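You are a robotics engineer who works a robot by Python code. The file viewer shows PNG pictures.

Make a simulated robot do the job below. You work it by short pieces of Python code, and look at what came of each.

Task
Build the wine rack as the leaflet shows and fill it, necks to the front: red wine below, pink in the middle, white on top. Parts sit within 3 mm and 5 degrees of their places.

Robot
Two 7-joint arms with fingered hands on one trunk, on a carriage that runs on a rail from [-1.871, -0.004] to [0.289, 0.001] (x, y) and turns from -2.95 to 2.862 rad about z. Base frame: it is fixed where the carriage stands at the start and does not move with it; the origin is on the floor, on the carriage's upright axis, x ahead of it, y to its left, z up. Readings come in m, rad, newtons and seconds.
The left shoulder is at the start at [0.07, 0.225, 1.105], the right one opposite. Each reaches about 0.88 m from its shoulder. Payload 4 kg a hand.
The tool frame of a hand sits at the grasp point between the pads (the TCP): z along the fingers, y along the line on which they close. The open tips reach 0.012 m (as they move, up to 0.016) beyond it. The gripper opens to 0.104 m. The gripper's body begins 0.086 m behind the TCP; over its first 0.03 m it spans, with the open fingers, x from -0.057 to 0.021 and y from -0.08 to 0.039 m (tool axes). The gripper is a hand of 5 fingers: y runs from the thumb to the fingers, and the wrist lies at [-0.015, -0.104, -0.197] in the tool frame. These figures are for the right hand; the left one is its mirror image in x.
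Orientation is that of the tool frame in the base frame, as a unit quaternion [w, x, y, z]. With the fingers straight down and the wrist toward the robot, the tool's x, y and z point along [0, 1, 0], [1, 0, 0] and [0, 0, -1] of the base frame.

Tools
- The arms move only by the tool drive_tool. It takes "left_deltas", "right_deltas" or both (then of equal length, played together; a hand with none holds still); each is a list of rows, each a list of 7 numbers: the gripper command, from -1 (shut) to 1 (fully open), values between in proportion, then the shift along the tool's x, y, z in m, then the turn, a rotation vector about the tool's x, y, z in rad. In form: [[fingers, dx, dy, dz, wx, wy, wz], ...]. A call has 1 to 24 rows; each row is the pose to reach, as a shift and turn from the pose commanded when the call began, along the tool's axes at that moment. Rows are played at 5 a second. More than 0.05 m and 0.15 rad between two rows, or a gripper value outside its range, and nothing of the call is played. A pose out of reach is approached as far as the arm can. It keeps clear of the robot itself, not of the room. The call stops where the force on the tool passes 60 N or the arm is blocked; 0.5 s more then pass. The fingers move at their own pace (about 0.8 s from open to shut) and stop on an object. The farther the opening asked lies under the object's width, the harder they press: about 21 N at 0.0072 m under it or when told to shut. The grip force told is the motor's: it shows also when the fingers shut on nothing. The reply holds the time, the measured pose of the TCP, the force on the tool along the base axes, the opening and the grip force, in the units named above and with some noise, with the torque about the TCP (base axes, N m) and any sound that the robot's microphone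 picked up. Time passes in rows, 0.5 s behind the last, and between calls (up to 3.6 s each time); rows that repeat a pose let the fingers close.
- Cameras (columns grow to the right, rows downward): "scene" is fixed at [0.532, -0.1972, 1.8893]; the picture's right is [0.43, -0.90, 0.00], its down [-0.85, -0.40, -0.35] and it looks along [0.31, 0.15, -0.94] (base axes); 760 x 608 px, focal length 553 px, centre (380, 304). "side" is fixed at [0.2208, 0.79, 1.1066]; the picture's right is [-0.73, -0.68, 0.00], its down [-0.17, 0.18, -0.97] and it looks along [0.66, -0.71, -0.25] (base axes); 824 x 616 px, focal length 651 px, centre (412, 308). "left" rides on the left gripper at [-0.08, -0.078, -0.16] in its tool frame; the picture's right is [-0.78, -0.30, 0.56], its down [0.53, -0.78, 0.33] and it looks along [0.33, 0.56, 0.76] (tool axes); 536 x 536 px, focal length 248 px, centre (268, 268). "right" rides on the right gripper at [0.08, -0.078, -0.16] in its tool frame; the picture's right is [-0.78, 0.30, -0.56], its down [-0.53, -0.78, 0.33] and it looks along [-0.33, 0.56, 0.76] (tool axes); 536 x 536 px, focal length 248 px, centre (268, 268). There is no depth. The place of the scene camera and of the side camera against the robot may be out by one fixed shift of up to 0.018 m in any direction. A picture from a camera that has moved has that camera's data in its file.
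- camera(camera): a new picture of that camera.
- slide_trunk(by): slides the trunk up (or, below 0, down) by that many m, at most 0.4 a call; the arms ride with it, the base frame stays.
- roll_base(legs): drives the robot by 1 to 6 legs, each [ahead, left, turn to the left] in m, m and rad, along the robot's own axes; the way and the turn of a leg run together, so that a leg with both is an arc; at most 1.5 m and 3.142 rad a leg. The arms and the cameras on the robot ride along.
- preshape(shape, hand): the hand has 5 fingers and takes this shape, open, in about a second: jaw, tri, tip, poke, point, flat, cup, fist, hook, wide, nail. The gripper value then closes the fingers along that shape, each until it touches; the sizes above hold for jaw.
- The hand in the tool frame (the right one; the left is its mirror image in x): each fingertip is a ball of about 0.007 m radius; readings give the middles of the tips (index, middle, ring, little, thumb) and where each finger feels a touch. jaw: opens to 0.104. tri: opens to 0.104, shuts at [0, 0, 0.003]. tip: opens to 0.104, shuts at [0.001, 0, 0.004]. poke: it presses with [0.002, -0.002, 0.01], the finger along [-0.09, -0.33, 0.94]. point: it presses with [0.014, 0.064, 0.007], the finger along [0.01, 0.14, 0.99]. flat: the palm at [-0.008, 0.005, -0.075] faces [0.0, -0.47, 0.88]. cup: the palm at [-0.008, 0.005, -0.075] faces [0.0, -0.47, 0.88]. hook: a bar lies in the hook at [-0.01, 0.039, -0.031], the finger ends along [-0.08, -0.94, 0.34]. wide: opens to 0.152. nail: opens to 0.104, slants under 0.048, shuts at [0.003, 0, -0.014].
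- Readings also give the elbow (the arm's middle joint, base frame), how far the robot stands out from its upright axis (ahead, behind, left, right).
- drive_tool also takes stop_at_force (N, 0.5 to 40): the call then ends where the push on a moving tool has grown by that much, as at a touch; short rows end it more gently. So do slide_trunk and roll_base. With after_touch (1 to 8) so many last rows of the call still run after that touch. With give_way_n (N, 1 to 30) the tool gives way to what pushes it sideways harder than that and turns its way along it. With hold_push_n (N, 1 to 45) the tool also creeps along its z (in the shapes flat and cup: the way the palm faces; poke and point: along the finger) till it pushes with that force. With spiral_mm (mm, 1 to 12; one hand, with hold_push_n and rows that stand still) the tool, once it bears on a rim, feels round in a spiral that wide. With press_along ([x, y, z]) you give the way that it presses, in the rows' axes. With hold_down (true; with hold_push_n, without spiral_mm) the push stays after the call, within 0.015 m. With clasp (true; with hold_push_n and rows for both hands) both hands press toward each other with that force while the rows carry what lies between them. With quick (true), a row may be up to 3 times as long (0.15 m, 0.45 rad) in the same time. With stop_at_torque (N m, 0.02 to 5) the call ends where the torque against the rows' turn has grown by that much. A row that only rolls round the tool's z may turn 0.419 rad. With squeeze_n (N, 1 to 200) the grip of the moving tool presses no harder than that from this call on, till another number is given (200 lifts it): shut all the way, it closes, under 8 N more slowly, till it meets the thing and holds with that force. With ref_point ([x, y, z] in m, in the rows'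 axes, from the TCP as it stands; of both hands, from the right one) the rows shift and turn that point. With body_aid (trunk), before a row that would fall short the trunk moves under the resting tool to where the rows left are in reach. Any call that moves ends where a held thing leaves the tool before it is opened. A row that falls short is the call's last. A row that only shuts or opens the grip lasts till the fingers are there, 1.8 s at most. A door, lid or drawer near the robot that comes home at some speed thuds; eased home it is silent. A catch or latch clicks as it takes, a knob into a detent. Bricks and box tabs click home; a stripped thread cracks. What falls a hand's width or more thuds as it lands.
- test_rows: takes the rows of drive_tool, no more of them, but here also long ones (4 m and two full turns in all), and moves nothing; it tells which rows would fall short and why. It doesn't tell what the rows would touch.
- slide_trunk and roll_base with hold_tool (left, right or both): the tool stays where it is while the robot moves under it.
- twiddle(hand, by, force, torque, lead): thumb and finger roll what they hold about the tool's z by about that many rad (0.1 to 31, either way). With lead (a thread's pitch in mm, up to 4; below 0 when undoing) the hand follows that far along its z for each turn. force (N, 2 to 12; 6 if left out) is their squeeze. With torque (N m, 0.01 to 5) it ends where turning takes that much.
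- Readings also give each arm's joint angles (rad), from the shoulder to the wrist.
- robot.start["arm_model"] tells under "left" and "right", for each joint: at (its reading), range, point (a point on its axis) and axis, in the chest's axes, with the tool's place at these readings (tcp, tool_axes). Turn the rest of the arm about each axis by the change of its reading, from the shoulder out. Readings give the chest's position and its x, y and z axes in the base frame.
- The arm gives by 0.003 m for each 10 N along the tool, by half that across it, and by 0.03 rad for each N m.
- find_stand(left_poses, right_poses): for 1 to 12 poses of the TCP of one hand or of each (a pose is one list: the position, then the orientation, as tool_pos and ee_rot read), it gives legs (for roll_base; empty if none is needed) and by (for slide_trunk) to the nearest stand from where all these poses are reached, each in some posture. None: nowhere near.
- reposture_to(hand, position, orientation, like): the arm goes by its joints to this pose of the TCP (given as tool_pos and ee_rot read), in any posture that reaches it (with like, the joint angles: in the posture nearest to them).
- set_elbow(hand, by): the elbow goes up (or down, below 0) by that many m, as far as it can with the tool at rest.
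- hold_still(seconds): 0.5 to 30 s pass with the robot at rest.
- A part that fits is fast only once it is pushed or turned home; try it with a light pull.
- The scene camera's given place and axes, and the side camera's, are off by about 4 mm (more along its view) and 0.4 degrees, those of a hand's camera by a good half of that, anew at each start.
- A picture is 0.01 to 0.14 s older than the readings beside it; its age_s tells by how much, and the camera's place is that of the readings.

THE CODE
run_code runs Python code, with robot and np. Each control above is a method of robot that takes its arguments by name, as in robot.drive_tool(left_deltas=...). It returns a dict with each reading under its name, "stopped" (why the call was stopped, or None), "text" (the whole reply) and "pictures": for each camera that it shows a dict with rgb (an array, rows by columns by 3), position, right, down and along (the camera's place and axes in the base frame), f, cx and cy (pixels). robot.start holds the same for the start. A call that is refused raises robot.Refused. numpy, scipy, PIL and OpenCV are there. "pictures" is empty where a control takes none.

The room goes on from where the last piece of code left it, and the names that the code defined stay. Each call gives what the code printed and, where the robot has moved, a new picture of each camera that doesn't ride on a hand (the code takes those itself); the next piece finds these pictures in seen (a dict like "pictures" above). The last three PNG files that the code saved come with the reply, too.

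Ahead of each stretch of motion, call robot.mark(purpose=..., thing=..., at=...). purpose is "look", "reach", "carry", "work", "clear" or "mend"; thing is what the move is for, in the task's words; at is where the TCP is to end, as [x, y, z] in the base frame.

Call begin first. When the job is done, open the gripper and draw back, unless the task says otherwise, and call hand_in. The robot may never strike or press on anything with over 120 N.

Request:
begin()

```text
The code runs in /workdir/runs/start0.
t: 0.0
left_tool_pos: [0.5618, 0.1614, 1.0604]
left_ee_rot: [-0.001, 0.707, 0.707, 0.0]
left_ft_force: [0.7, -0.3, -1.2]
left_wrist_torque: [-0.02, 0.03, 0.04]
left_opening: 0.1036
left_grip_force: 0.1
left_shape: jaw
left_fingertips: [[-0.0063, 0.0581, 0.0028], [0.0116, 0.0593, 0.004], [0.0281, 0.0605, 0.0006], [0.0429, 0.0575, -0.0193], [-0.0001, -0.0588, 0.0019]]
left_joint angles: [1.272, 0.52, -0.663, 1.892, 0.846, -2.011, 0.824]
left_elbow: [0.3632, 0.3815, 1.0323]
right_tool_pos: [0.521, -0.2324, 1.0831]
right_ee_rot: [-0.001, 0.707, 0.707, 0.0]
right_ft_force: [-0.5, 0.0, 0.1]
right_wrist_torque: [0.02, -0.02, 0.03]
right_opening: 0.1037
right_grip_force: 0.1
right_shape: jaw
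right_fingertips: [[0.0059, 0.0579, 0.0028], [-0.0111, 0.0593, 0.0036], [-0.0283, 0.0591, 0.0003], [-0.0426, 0.0568, -0.0189], [-0.0003, -0.0595, 0.0026]]
right_joint angles: [1.45, 0.878, -0.829, 2.009, -1.955, 1.848, -2.244]
right_elbow: [0.2985, -0.4762, 1.0916]
trunk travel left (down, up): [-0.6, 0.34]
robot x, y, heading: [0.0014, -0.0016, -0.002]
stands out: [0.638, 2.091, 0.46, 0.557]
chest position: [-0.0008, -0.0008, 1.1056]
chest axes: [[1.0, 0.0, 0.0], [0.0, 1.0, 0.0], [0.0, 0.0, 1.0]]
at 0 s; pictures: scene, side
```

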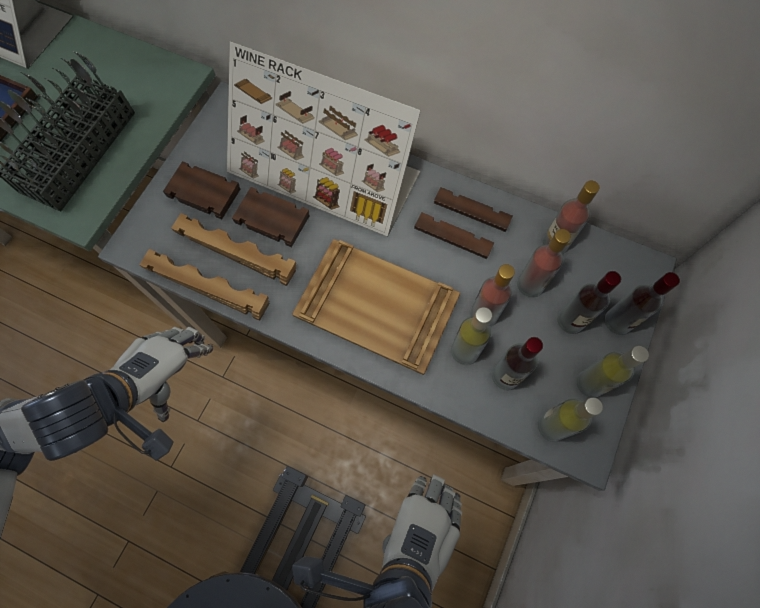

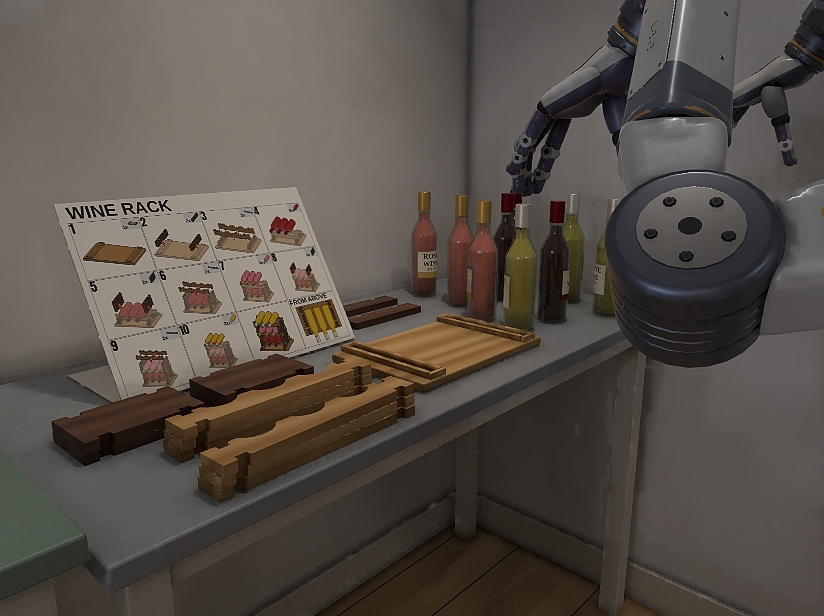

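```python
from PIL import Image
import cv2, os, json
print(os.getcwd())
print(robot.start.keys())
P=robot.start['pictures']
for k,v in P.items():
    print(k,{a:(b if a!='rgb' else b.shape) for a,b in v.items()})
def crop(p,box,s,name):
    im=Image.fromarray(p['rgb'] if isinstance(p,dict) else p).crop(box)
    im=im.resize((int(im.width*s),int(im.height*s)),Image.LANCZOS); im.save(name); return im
crop(P['scene'],(215,30,435,250),5,'a.png')
crop(P['side'],(40,175,370,405),4,'b.png')
print(robot.start['arm_model'])
```

```text
/workdir/runs/start0
dict_keys(['stopped', 'text', 't', 'left_tool_pos', 'left_ee_rot', 'left_ft_force', 'left_wrist_torque', 'left_opening', 'left_grip_force', 'left_shape', 'left_fingertips', 'left_joint angles', 'left_elbow', 'right_tool_pos', 'right_ee_rot', 'right_ft_force', 'right_wrist_torque', 'right_opening', 'right_grip_force', 'right_shape', 'right_fingertips', 'right_joint angles', 'right_elbow', 'trunk travel left (down, up)', 'robot x, y, heading', 'stands out', 'chest position', 'chest axes', 'pictures', 'arm_model'])
scene {'position': array([ 0.532 , -0.1972,  1.8893]), 'right': array([ 0.4256, -0.9049,  0.    ]), 'down': array([-0.8489, -0.3992, -0.3464]), 'along': array([ 0.3135,  0.1474, -0.9381]), 'f': 553.4, 'cx': 380.0, 'cy': 304.0, 'age_s': 0.019, 'rgb': (608, 760, 3)}
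right {'position': array([ 0.4421, -0.1518,  1.2409]), 'right': array([ 0.2962, -0.7757,  0.5572]), 'down': array([-0.7767, -0.5352, -0.3321]), 'along': array([ 0.5558, -0.3344, -0.7611]), 'f': 248.3, 'cx': 268.0, 'cy': 268.0, 'age_s': 0.024, 'rgb': (536, 536, 3)}
left {'position': array([0.4838, 0.0806, 1.2203]), 'right': array([-0.2956, -0.7767, -0.5564]), 'down': array([-0.7769,  0.5343, -0.3332]), 'along': array([ 0.5559,  0.3337, -0.7613]), 'f': 248.3, 'cx': 268.0, 'cy': 268.0, 'age_s': 0.019, 'rgb': (536, 536, 3)}
side {'position': array([0.2208, 0.79  , 1.1066]), 'right': array([-0.7319, -0.6814,  0.    ]), 'down': array([-0.1702,  0.1828, -0.9683]), 'along': array([ 0.6598, -0.7087, -0.2498]), 'f': 651.4, 'cx': 412.0, 'cy': 308.0, 'age_s': 0.014, 'rgb': (616, 824, 3)}
{'left': {'at': [1.27252, 0.51976, -0.66305, 1.89141, 0.84683, -2.0101, 0.82292], 'range': [[-1.15192, 2.96706], [-0.40143, 2.56563], [-2.56563, 2.56563], [0.03491, 2.51327], [-2.86234, 2.86234], [-2.00713, 2.00713], [-3.00197, 3.00197]], 'point': [[0.07, 0.155, 0.0], [0.07, 0.225, 0.0], [0.1546, 0.2757, -0.026], [0.3625, 0.3832, -0.0734], [0.4057, 0.3213, -0.0014], [0.457, 0.1769, 0.1531], [0.4901, 0.1769, 0.1092]], 'axis': [[0.0, -1.0, 0.0], [0.2939, 0.0, 0.9558], [-0.8296, -0.4967, 0.2551], [0.1933, -0.6841, -0.7033], [-0.2356, 0.6635, -0.7101], [-0.5856, -0.6801, -0.4411], [-0.6018, 0.0001, 0.7987]], 'slides': [False, False, False, False, False, False, False], 'tcp': [0.5614, 0.1619, -0.0441], 'tool_axes': [[0.0, 1.0, -0.0001], [1.0, 0.0, 0.0], [0.0, -0.0001, -1.0]]}, 'right': {'at': [1.45107, 0.87773, -0.82833, 2.008, -1.95547, 1.84761, -2.2438], 'range': [[-1.15192, 2.96706], [-0.40143, 2.56563], [-2.56563, 2.56563], [0.03491, 2.51327], [-2.86234, 2.86234], [-2.00713, 2.00713], [-3.00197, 3.00197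]], 'point': [[0.07, -0.155, 0.0], [0.07, -0.225, 0.0], [0.1347, -0.3035, -0.0078], [0.2985, -0.4772, -0.0139], [0.3476, -0.4101, 0.0492], [0.416, -0.2464, 0.1752], [0.4491, -0.2464, 0.1313]], 'axis': [[0.0, -1.0, 0.0], [-0.1195, 0.0, -0.9928], [0.6343, -0.7693, -0.0763], [-0.4284, -0.432, 0.7936], [0.3143, 0.7522, 0.5791], [-0.6245, 0.6233, -0.4706], [0.6019, 0.0, -0.7986]], 'slides': [False, False, False, False, False, False, False], 'tcp': [0.5205, -0.2314, -0.0221], 'tool_axes': [[0.0, 1.0, 0.0], [1.0, 0.0, 0.0001], [0.0001, 0.0, -1.0]]}}
at 0 s; pictures: a.png, b.png
```

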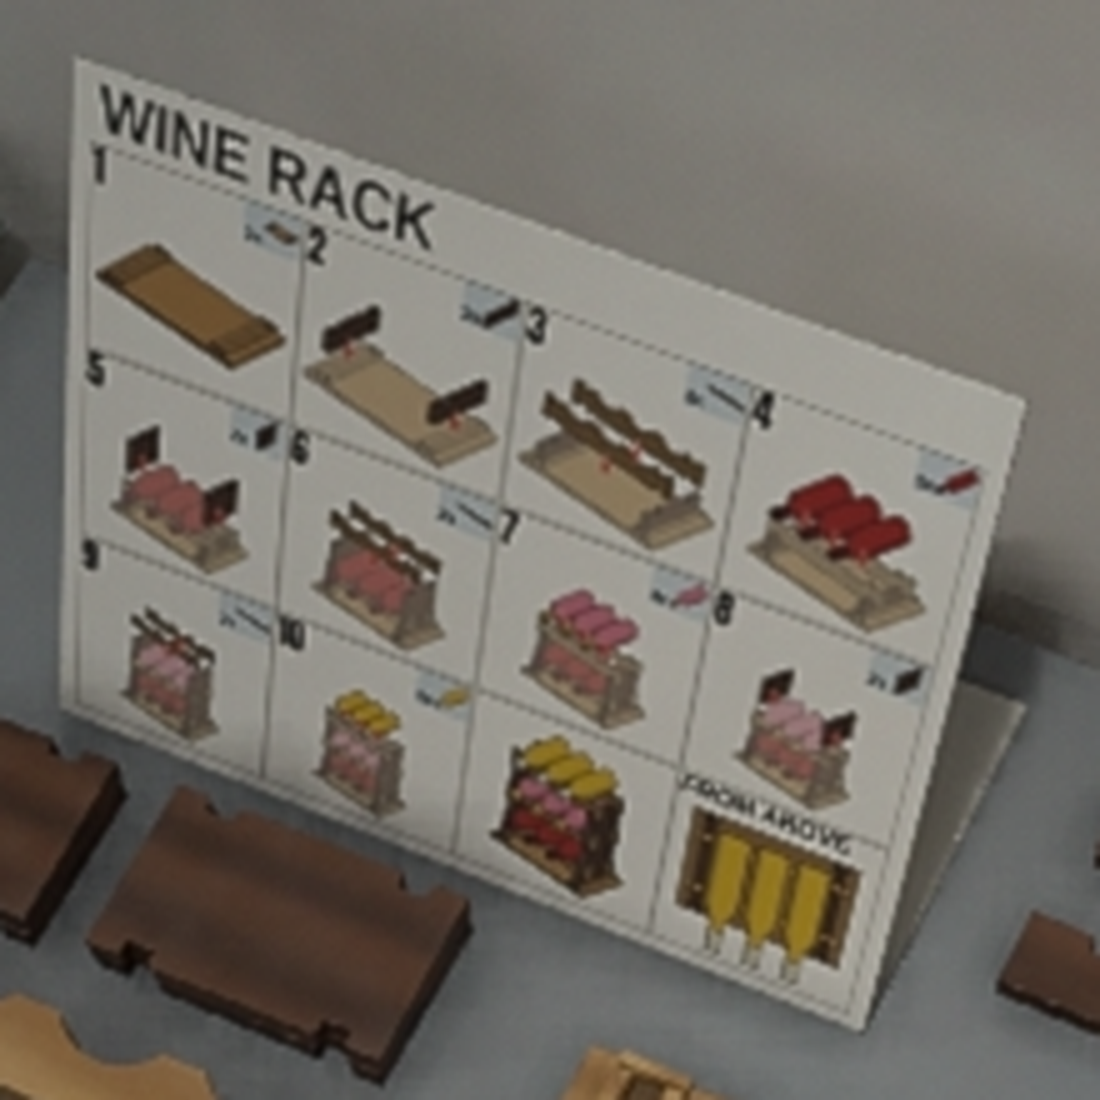

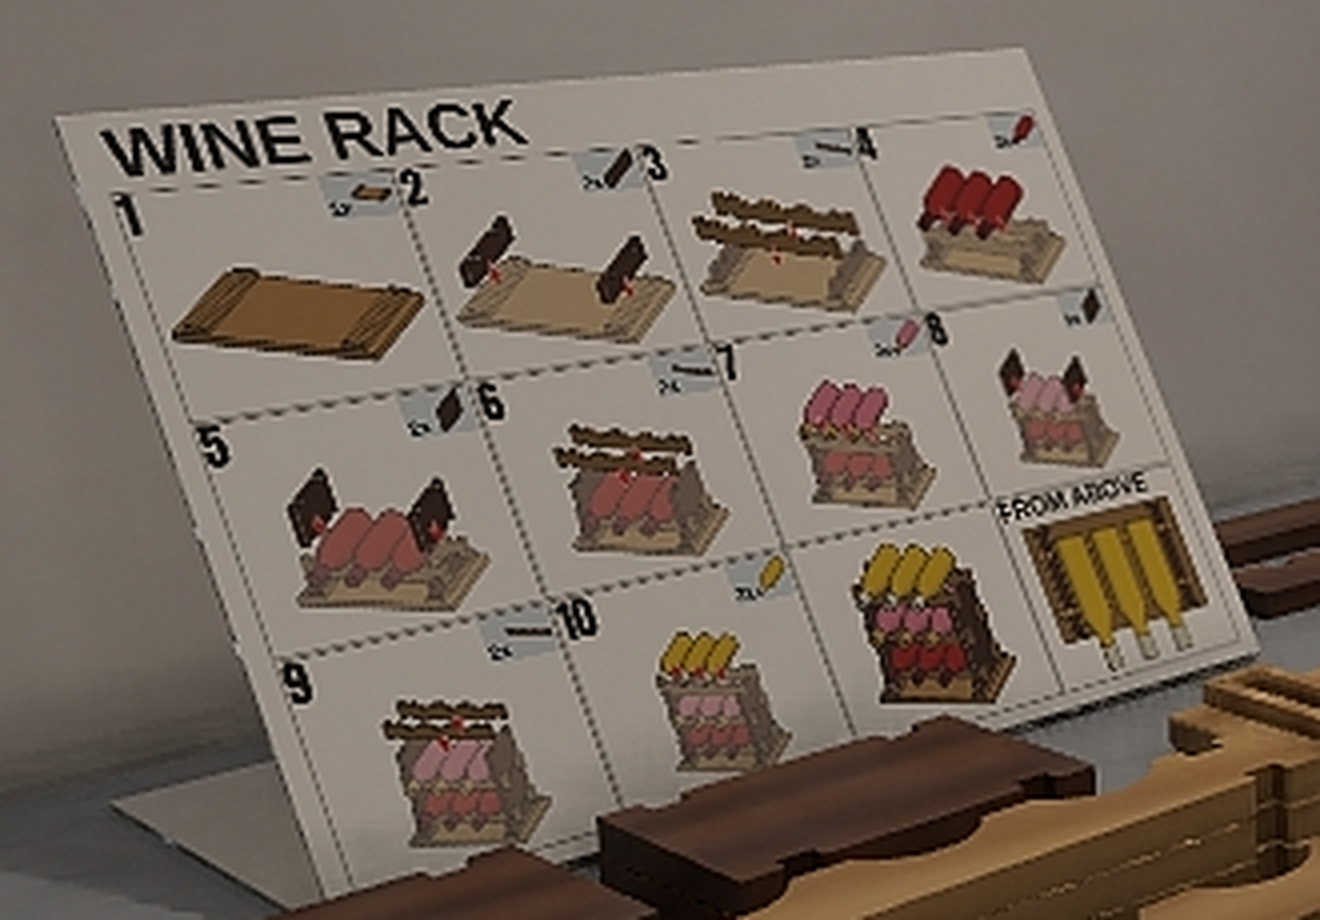

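```python
crop(P['scene'],(130,150,330,330),6,'a.png')
crop(P['side'],(40,290,560,520),3,'b.png')
im=np.hstack([P['left']['rgb'],P['right']['rgb']])
Image.fromarray(im).resize((1608,804),Image.LANCZOS).save('c.png')
```

```text
at 0 s; pictures: a.png, b.png, c.png
```

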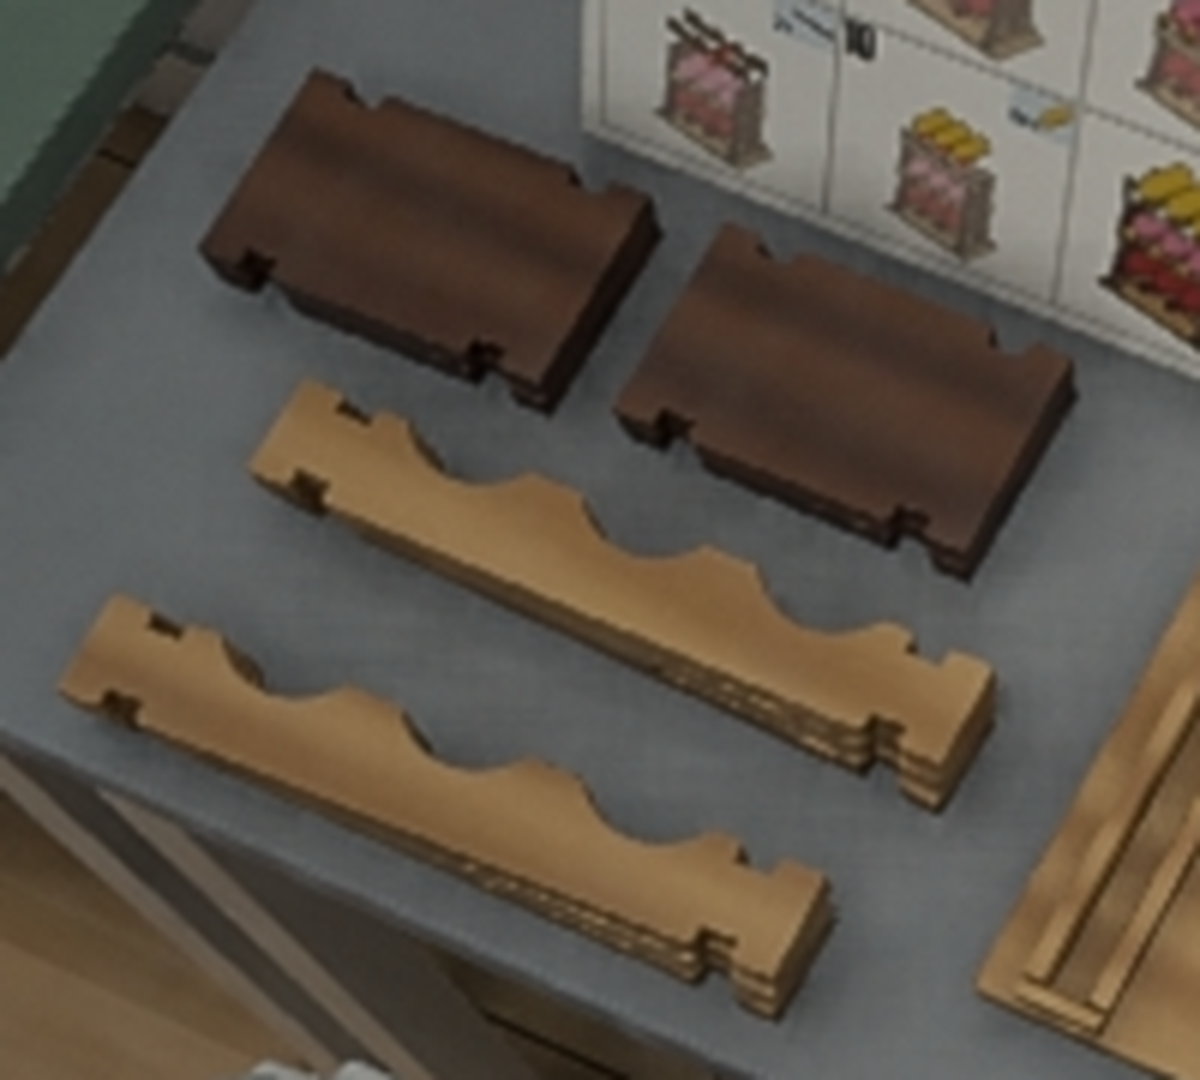

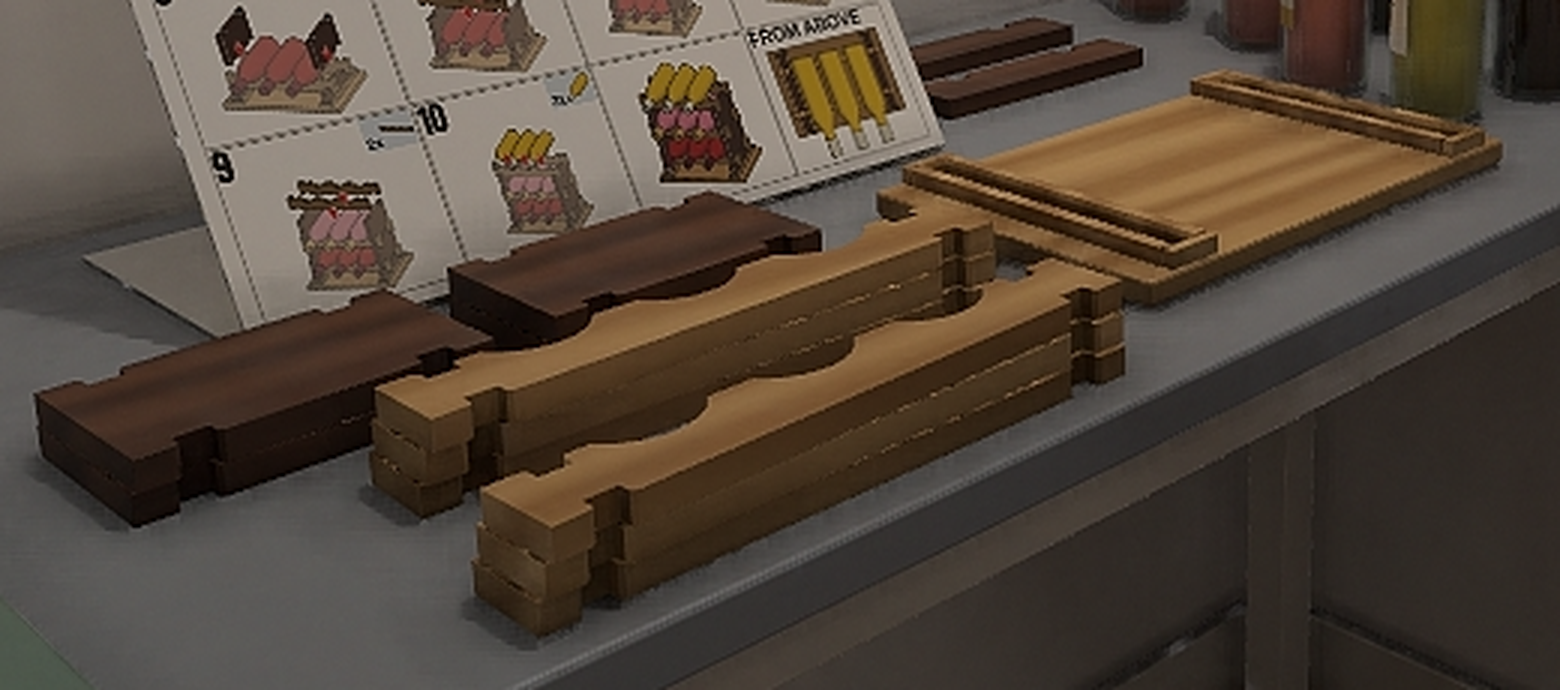

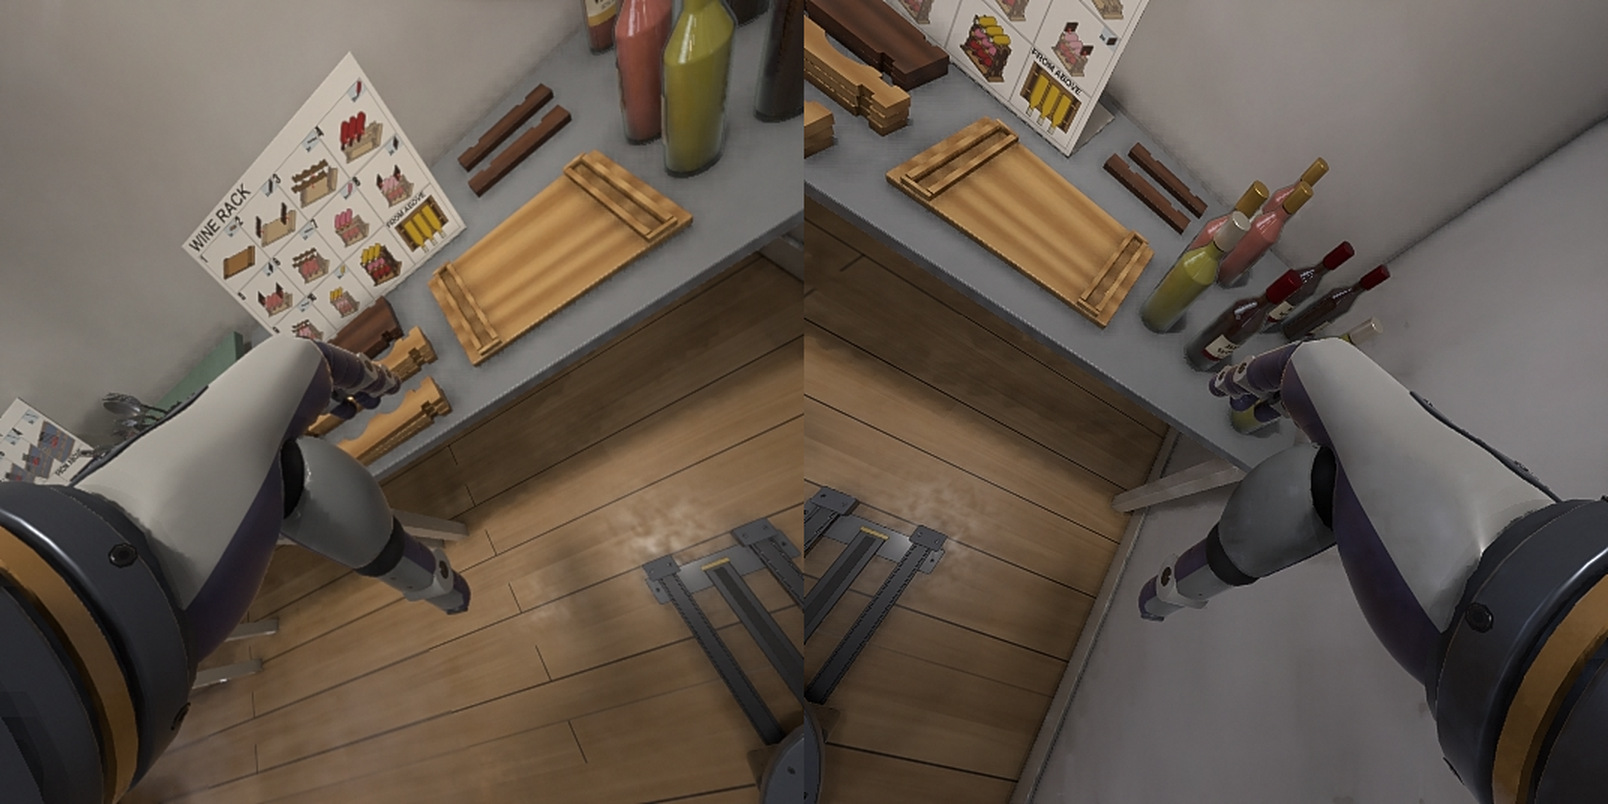

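```python
import time
def cam(name,n=1):
    ims=[];p=None
    for i in range(n):
        r=robot.camera(camera=name); p=r['pictures'][name]; ims.append(p['rgb'].astype(np.float32))
    p=dict(p); p['rgb']=np.clip(np.mean(ims,0)+0.5,0,255).astype(np.uint8); p['t']=r.get('t'); p['r']=r
    return p
t0=time.time()
A={k:cam(k,6) for k in ['scene','side','left','right']}
print(time.time()-t0)
print(A['scene']['r']['text'])
print(A['left']['r']['text'])
for k in A: print(k,A[k]['position'],A[k]['along'])
crop(A['scene'],(280,170,530,390),5,'a.png')
crop(A['side'],(320,280,560,400),6,'b.png')
```

```text
12.71311616897583
taken
taken
scene [ 0.532  -0.1972  1.8893] [ 0.3135  0.1474 -0.9381]
side [0.2208 0.79   1.1066] [ 0.6598 -0.7087 -0.2498]
left [0.4838 0.0806 1.2203] [ 0.5559  0.3337 -0.7613]
right [ 0.4421 -0.1518  1.2409] [ 0.5558 -0.3344 -0.7611]
at 0 s; pictures: a.png, b.png
```

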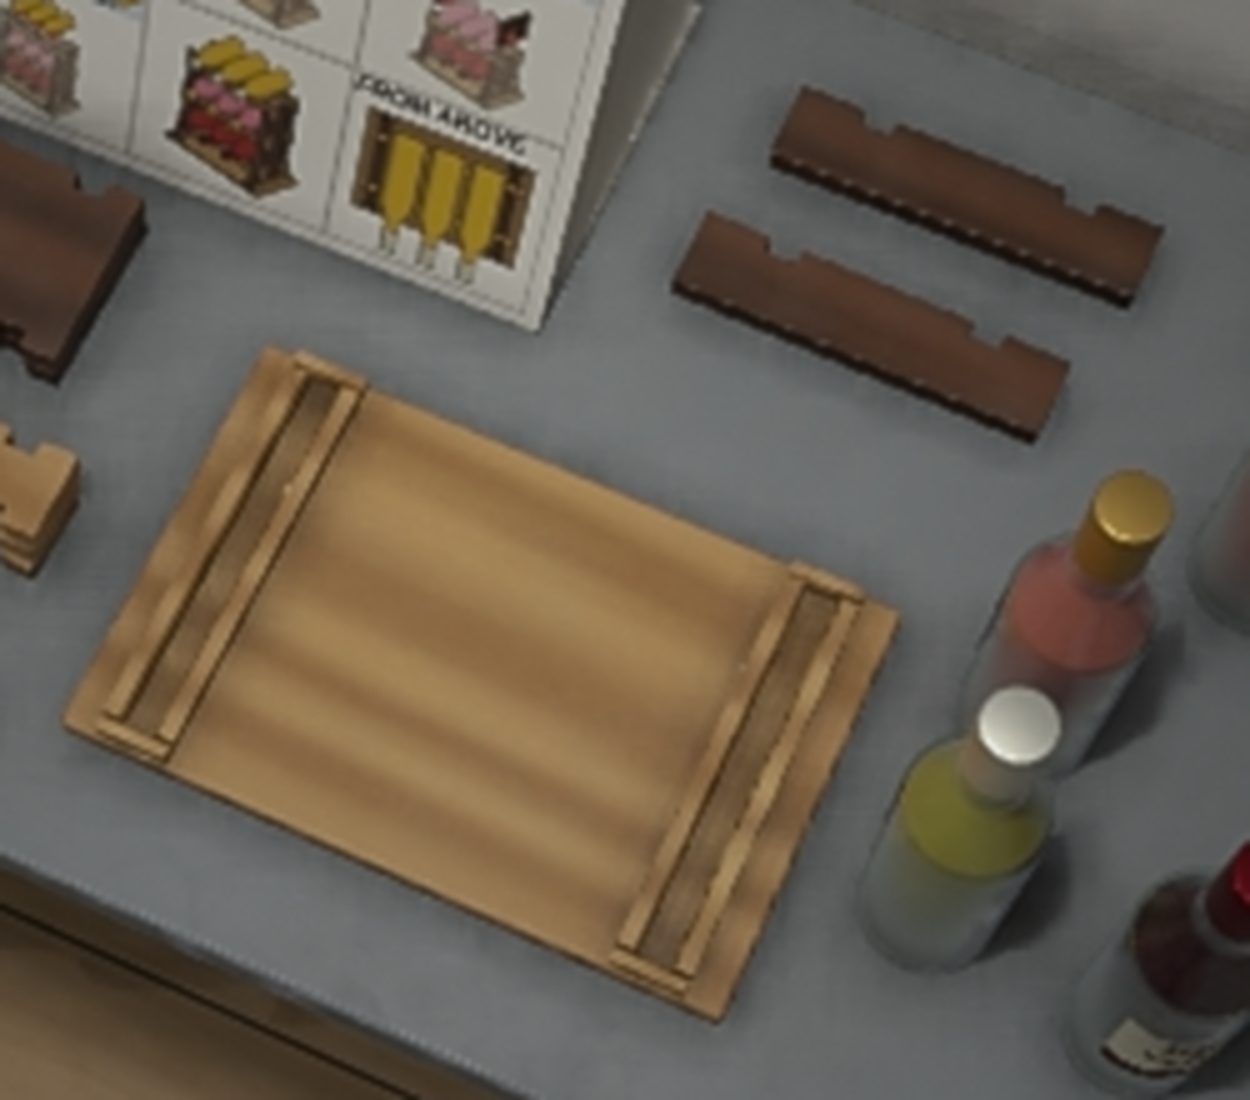

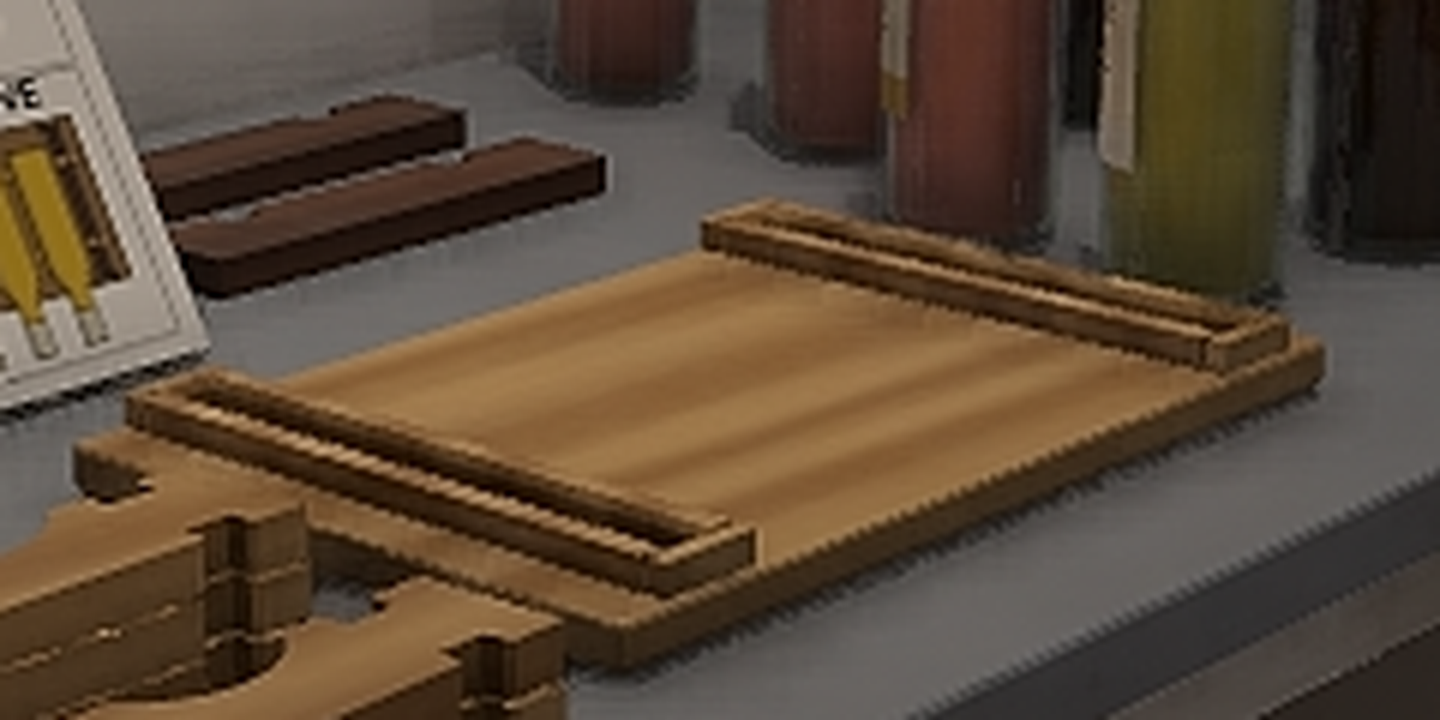

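```python
crop(A['left'],(200,40,480,320),5,'a.png')
crop(A['right'],(0,0,280,230),5,'b.png')
```

```text
at 0 s; pictures: a.png, b.png
```

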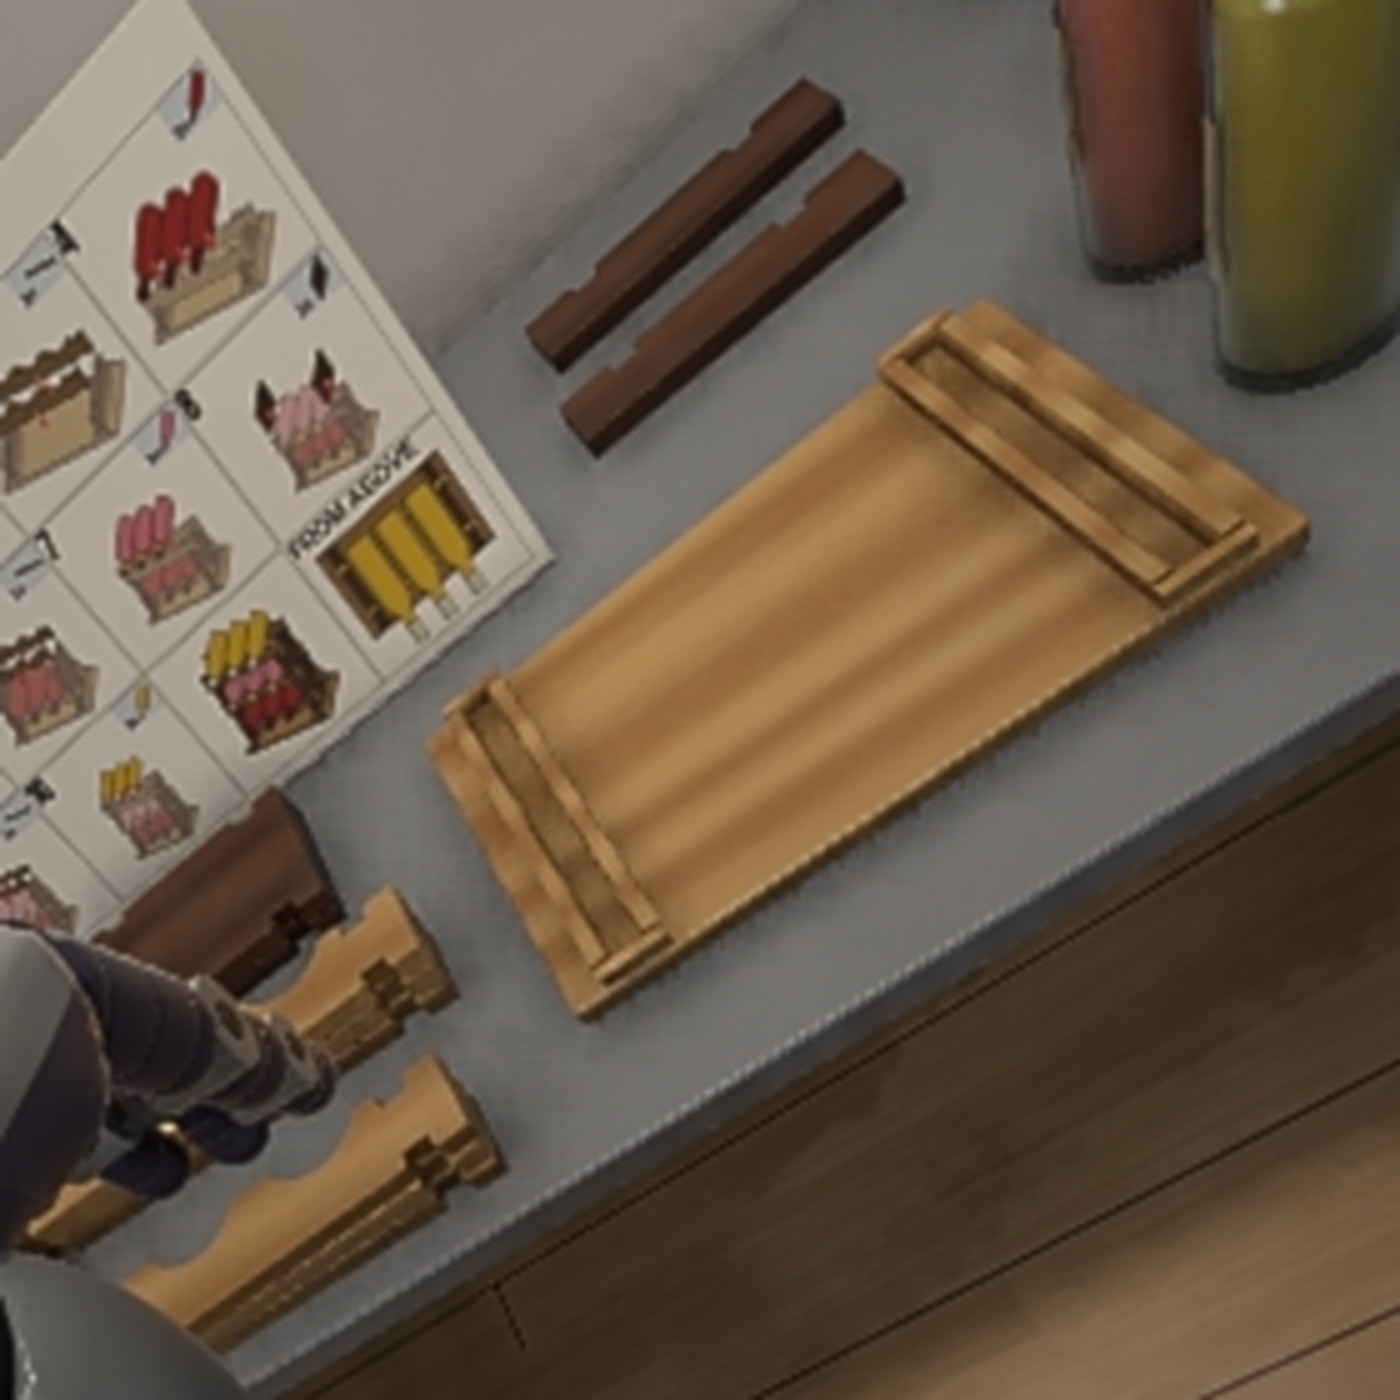

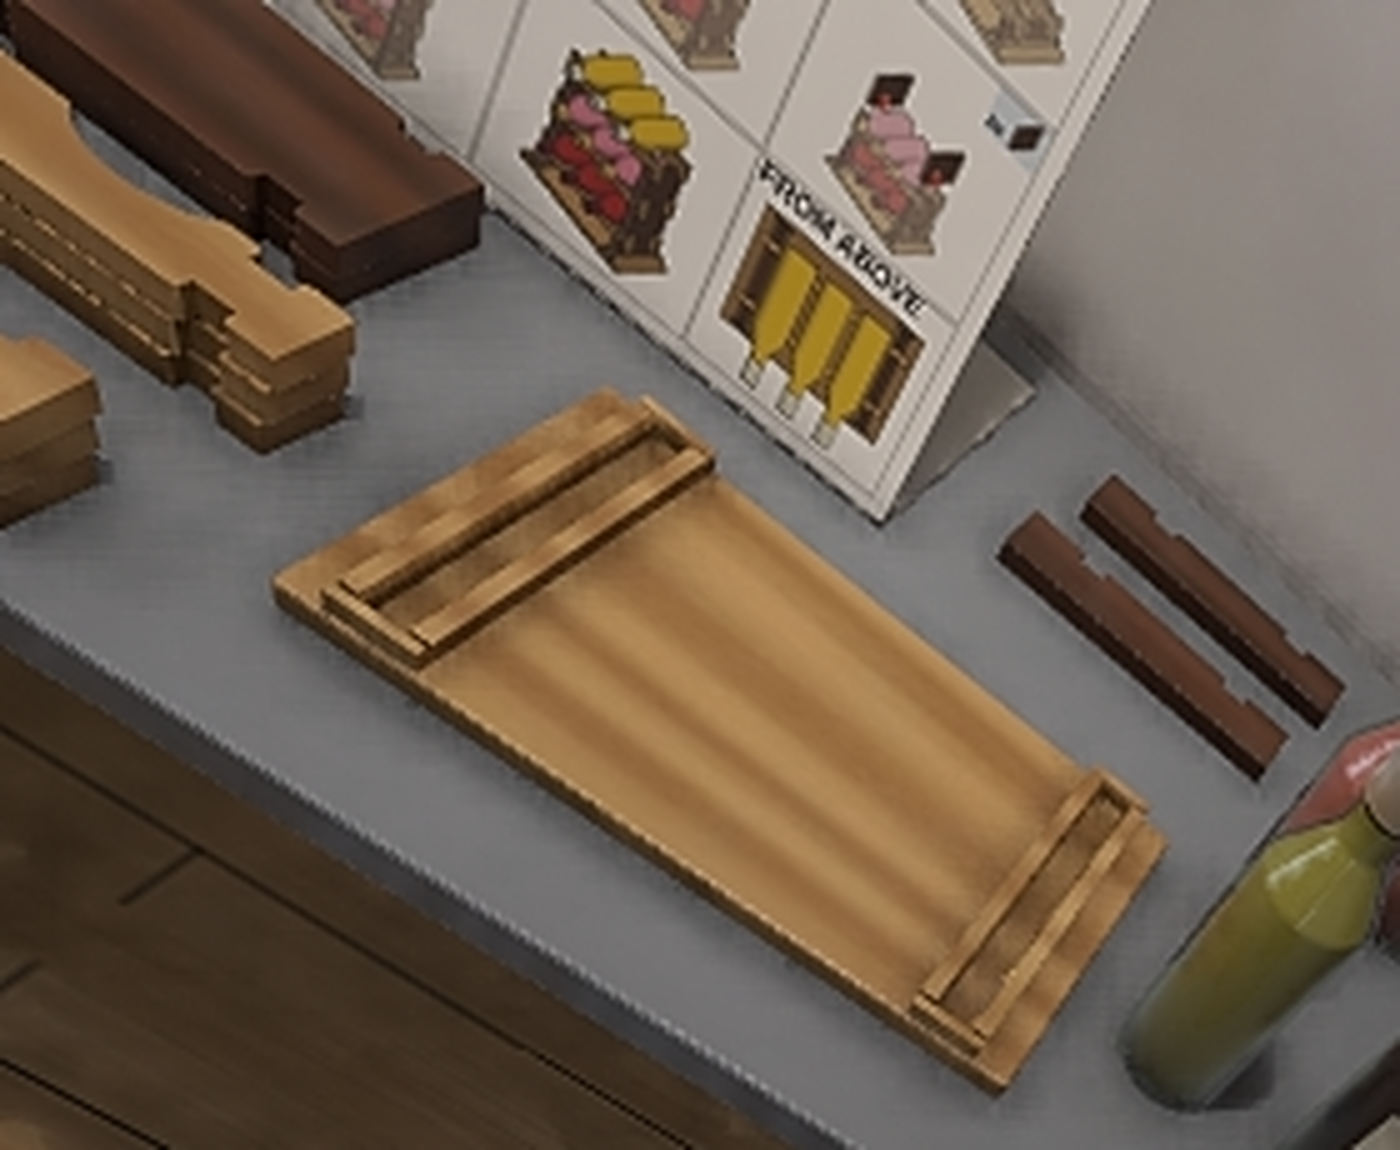

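```python
from scipy.spatial.transform import Rotation as Rot
from scipy.optimize import least_squares
np.set_printoptions(precision=4,suppress=True,linewidth=160)
def camR(p):
    M=np.array([p['right'],p['down'],p['along']],float)
    U,S,Vt=np.linalg.svd(M); return U@Vt
def proj(p,X):
    X=np.atleast_2d(X); c=(X-p['position'])@camR(p).T
    return np.c_[p['cx']+p['f']*c[:,0]/c[:,2],p['cy']+p['f']*c[:,1]/c[:,2]]
def ray(p,uv):
    d=np.array([(uv[0]-p['cx'])/p['f'],(uv[1]-p['cy'])/p['f'],1.0])@camR(p); return d/np.linalg.norm(d)
def onz(p,uv,z):
    d=ray(p,uv); return p['position']+d*(z-p['position'][2])/d[2]
def tri(obs):
    Aa=np.zeros((3,3));b=np.zeros(3)
    for p,uv in obs:
        d=ray(p,uv);M=np.eye(3)-np.outer(d,d);Aa+=M;b+=M@p['position']
    return np.linalg.solve(Aa,b)
def adj(p,dp,dr):
    q=dict(p);R=camR(p)@Rot.from_rotvec(dr).as_matrix().T
    q['position']=np.array(p['position'])+dp;q['right'],q['down'],q['along']=R;return q
def C(o,s,d): return {k:(o[0]+v[0]/s,o[1]+v[1]/s) for k,v in d.items()}
O={'scene':C((280,170),5,dict(bFL=(65,720),bBL=(270,347),bBR=(900,612),bFR=(722,1015),leaf=(538,331),l1FL=(675,280),l1BL=(709,212),l1BR=(1070,366),l1FR=(1038,430),l2FL=(772,150),l2BL=(805,87),l2BR=(1164,229),l2FR=(1131,295))),
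'side':C((320,280),6,dict(bFL=(622,630),bFR=(1325,345),bBL=(75,445),leaf=(210,350),l1FL=(213,265),l1FR=(605,155),l1BR=(527,138),l2FR=(466,110),l2BR=(385,95))),
'left':C((200,40),5,dict(bFL=(583,1005),bBL=(427,745),bBR=(982,299),bFR=(1308,520),leaf=(555,557),l1FL=(592,440),l1BL=(560,408),l1BR=(860,150),l1FR=(902,180),l2FL=(555,355),l2BL=(527,328),l2BR=(803,78),l2FR=(840,104))),
'right':C((0,0),5,dict(bFL=(273,582),bBL=(608,388),bBR=(1167,842),bFR=(1003,1085),leaf=(882,520),l1FL=(1002,545),l1BL=(1038,512),l1BR=(1286,738),l1FR=(1262,768),l2FL=(1083,505),l2BL=(1115,476),l2BR=(1345,686),l2FR=(1324,715)))}
names=list(O['scene'])
for n in names:
    print(n,tri([(A[c],O[c][n]) for c in ['left','right']]), tri([(A[c],O[c][n]) for c in ['scene','side']]) if n in O['side'] else '')
```

```text
bFL [0.7955 0.1472 0.7711] [0.8061 0.138  0.767 ]
bBL [0.9988 0.1524 0.7642] [1.0033 0.1393 0.7683]
bBR [ 1.0037 -0.1597  0.7606] 
bFR [ 0.8022 -0.1597  0.7617] [ 0.806  -0.1696  0.7694]
leaf [1.0631 0.0461 0.7553] [1.0658 0.0346 0.7589]
l1FL [ 1.1037 -0.0025  0.7647] [ 1.1137 -0.0118  0.7661]
l1BL [ 1.1518 -0.002   0.7611] 
l1BR [ 1.149  -0.1834  0.7602] [ 1.1468 -0.1913  0.7697]
l1FR [ 1.1046 -0.1807  0.7634] [ 1.1098 -0.1904  0.7704]
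l2FL [ 1.1815 -0.0165  0.7666] 
l2BL [ 1.2307 -0.0166  0.7623] 
l2BR [ 1.2315 -0.1972  0.7618] [ 1.2314 -0.2047  0.7691]
l2FR [ 1.1894 -0.1954  0.7625] [ 1.1905 -0.2039  0.7709]
at 0 s; pictures: none, as the robot has not moved
```

```python
def bundle(A,O,names,zeq):
    cams=list(O)
    X0=np.array([tri([(A[c],O[c][n]) for c in ['left','right']]) for n in names])
    def unpack(v):
        sh=v[:3];cs={}
        for i,c in enumerate(cams):
            d=v[3+6*i:9+6*i]
            cs[c]=adj(A[c],d[:3]+(sh if c in('scene','side') else 0),d[3:])
        return cs,v[3+6*len(cams):].reshape(-1,3)
    def res(v):
        cs,X=unpack(v);r=[v[:3]/0.012]
        for i,c in enumerate(cams):
            d=v[3+6*i:9+6*i];k=1 if c in('scene','side') else .55
            r+= [d[:3]/(0.003*k),d[3:]/(np.radians(.3)*k)]
            for j,n in enumerate(names):
                if n in O[c]: r.append((proj(cs[c],X[j])[0]-O[c][n])/0.4)
        for g in zeq:
            z=np.array([X[names.index(n),2] for n in g]);r.append((z-z.mean())/0.0002)
        return np.concatenate(r)
    s=least_squares(res,np.r_[np.zeros(3+6*len(cams)),X0.ravel()],loss='soft_l1',x_scale=1e-3)
    cs,X=unpack(s.x);print(s.cost,s.x[:3]);print(s.x[3:3+6*len(cams)].reshape(-1,6))
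    return cs,dict(zip(names,X))
B,X=bundle(A,O,names,[[n for n in names if n[0]=='b'],[n for n in names if n[:2] in('l1','l2')]])
for n in X: print(n,X[n],{c:np.round(proj(B[c],X[n])[0]-O[c][n],1).tolist() for c in O if n in O[c]})
def ortho(p,x0,x1,y0,y1,z,res=0.0004,name=None,grid=0.02,gain=1.0):
    xs=np.arange(x1,x0,-res);ys=np.arange(y1,y0,-res)
    YY,XX=np.meshgrid(ys,xs);uv=proj(p,np.c_[XX.ravel(),YY.ravel(),np.full(XX.size,z)]).reshape(*XX.shape,2).astype(np.float32)-0.5
    im=cv2.remap(p['rgb'],uv[...,0],uv[...,1],cv2.INTER_CUBIC)
    im=np.clip(im.astype(float)*gain,0,255).astype(np.uint8).copy()
    if grid:
        for x in np.arange(np.ceil(x0/grid)*grid,x1,grid):
            r=int(round((x1-x)/res));cv2.putText(im,'%.2f'%x,(0,r-2),0,0.4,(0,255,255),1)
            for y in np.arange(np.ceil(y0/grid)*grid,y1,grid):
                c=int(round((y1-y)/res));cv2.drawMarker(im,(c,r),(0,255,255),cv2.MARKER_CROSS,5,1)
        for y in np.arange(np.ceil(y0/grid)*grid,y1,grid):
            c=int(round((y1-y)/res));cv2.putText(im,'%.2f'%y,(c-15,12),0,0.4,(0,255,255),1)
    if name: Image.fromarray(im).save(name)
    return im
crop(A['side'],(40,400,280,510),7,'a.png')
crop(A['side'],(220,345,430,445),7,'b.png')
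crop(A['scene'],(440,170,700,460),5,'c.png')
```

```text
25.1793764482567 [-0.0066  0.0054  0.0043]
[[-0.0026  0.0005  0.0015  0.0027  0.0016 -0.0016]
 [ 0.0019 -0.0002 -0.0012  0.0058  0.0036  0.0021]
 [-0.0013 -0.0002  0.0011 -0.0023  0.0001  0.0009]
 [ 0.0016  0.0001 -0.0012  0.0002  0.0015 -0.0004]]
bFL [0.798  0.1491 0.7656] {'scene': [0.1, 0.2], 'side': [0.0, 0.0], 'left': [-0.2, 1.3], 'right': [0.5, -0.2]}
bBL [0.9964 0.1505 0.7656] {'scene': [-0.2, -0.1], 'side': [-0.0, 0.3], 'left': [0.2, -0.4], 'right': [-0.0, 0.1]}
bBR [ 0.9975 -0.1587  0.7656] {'scene': [0.0, 0.0], 'left': [0.2, -0.1], 'right': [-0.2, -0.3]}
bFR [ 0.7991 -0.1595  0.7656] {'scene': [-0.2, 0.0], 'side': [-0.2, -0.2], 'left': [0.1, -0.1], 'right': [-0.0, -0.0]}
leaf [1.0599 0.045  0.7557] {'scene': [-0.0, -0.0], 'side': [-0.3, -0.3], 'left': [0.2, -0.1], 'right': [-0.5, 0.7]}
l1FL [ 1.1067 -0.0025  0.7632] {'scene': [-0.1, -0.0], 'side': [1.2, -0.4], 'left': [-0.4, 0.2], 'right': [0.4, -0.6]}
l1BL [ 1.1464 -0.0026  0.7633] {'scene': [0.1, -0.2], 'left': [0.2, -0.1], 'right': [-0.5, 0.1]}
l1BR [ 1.1432 -0.1829  0.7633] {'scene': [0.1, -0.3], 'side': [0.1, 0.1], 'left': [0.3, 0.2], 'right': [-0.1, -0.1]}
l1FR [ 1.1052 -0.1817  0.7633] {'scene': [-0.1, 0.4], 'side': [-0.2, 0.5], 'left': [-0.3, -0.2], 'right': [0.3, 0.1]}
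l2FL [ 1.1875 -0.0171  0.7632] {'scene': [0.2, 0.5], 'left': [-0.3, 0.4], 'right': [0.8, -0.4]}
l2BL [ 1.227  -0.017   0.7633] {'scene': [0.1, -0.1], 'left': [0.1, 0.0], 'right': [-0.3, 0.1]}
l2BR [ 1.2278 -0.1967  0.7632] {'scene': [0.0, -0.4], 'side': [0.5, -0.2], 'left': [-0.1, 0.0], 'right': [-0.2, 0.1]}
l2FR [ 1.1873 -0.1957  0.7633] {'scene': [0.0, 0.3], 'side': [-0.4, 0.3], 'left': [-0.1, -0.2], 'right': [-0.0, 0.3]}
at 0 s; pictures: a.png, b.png, c.png
```

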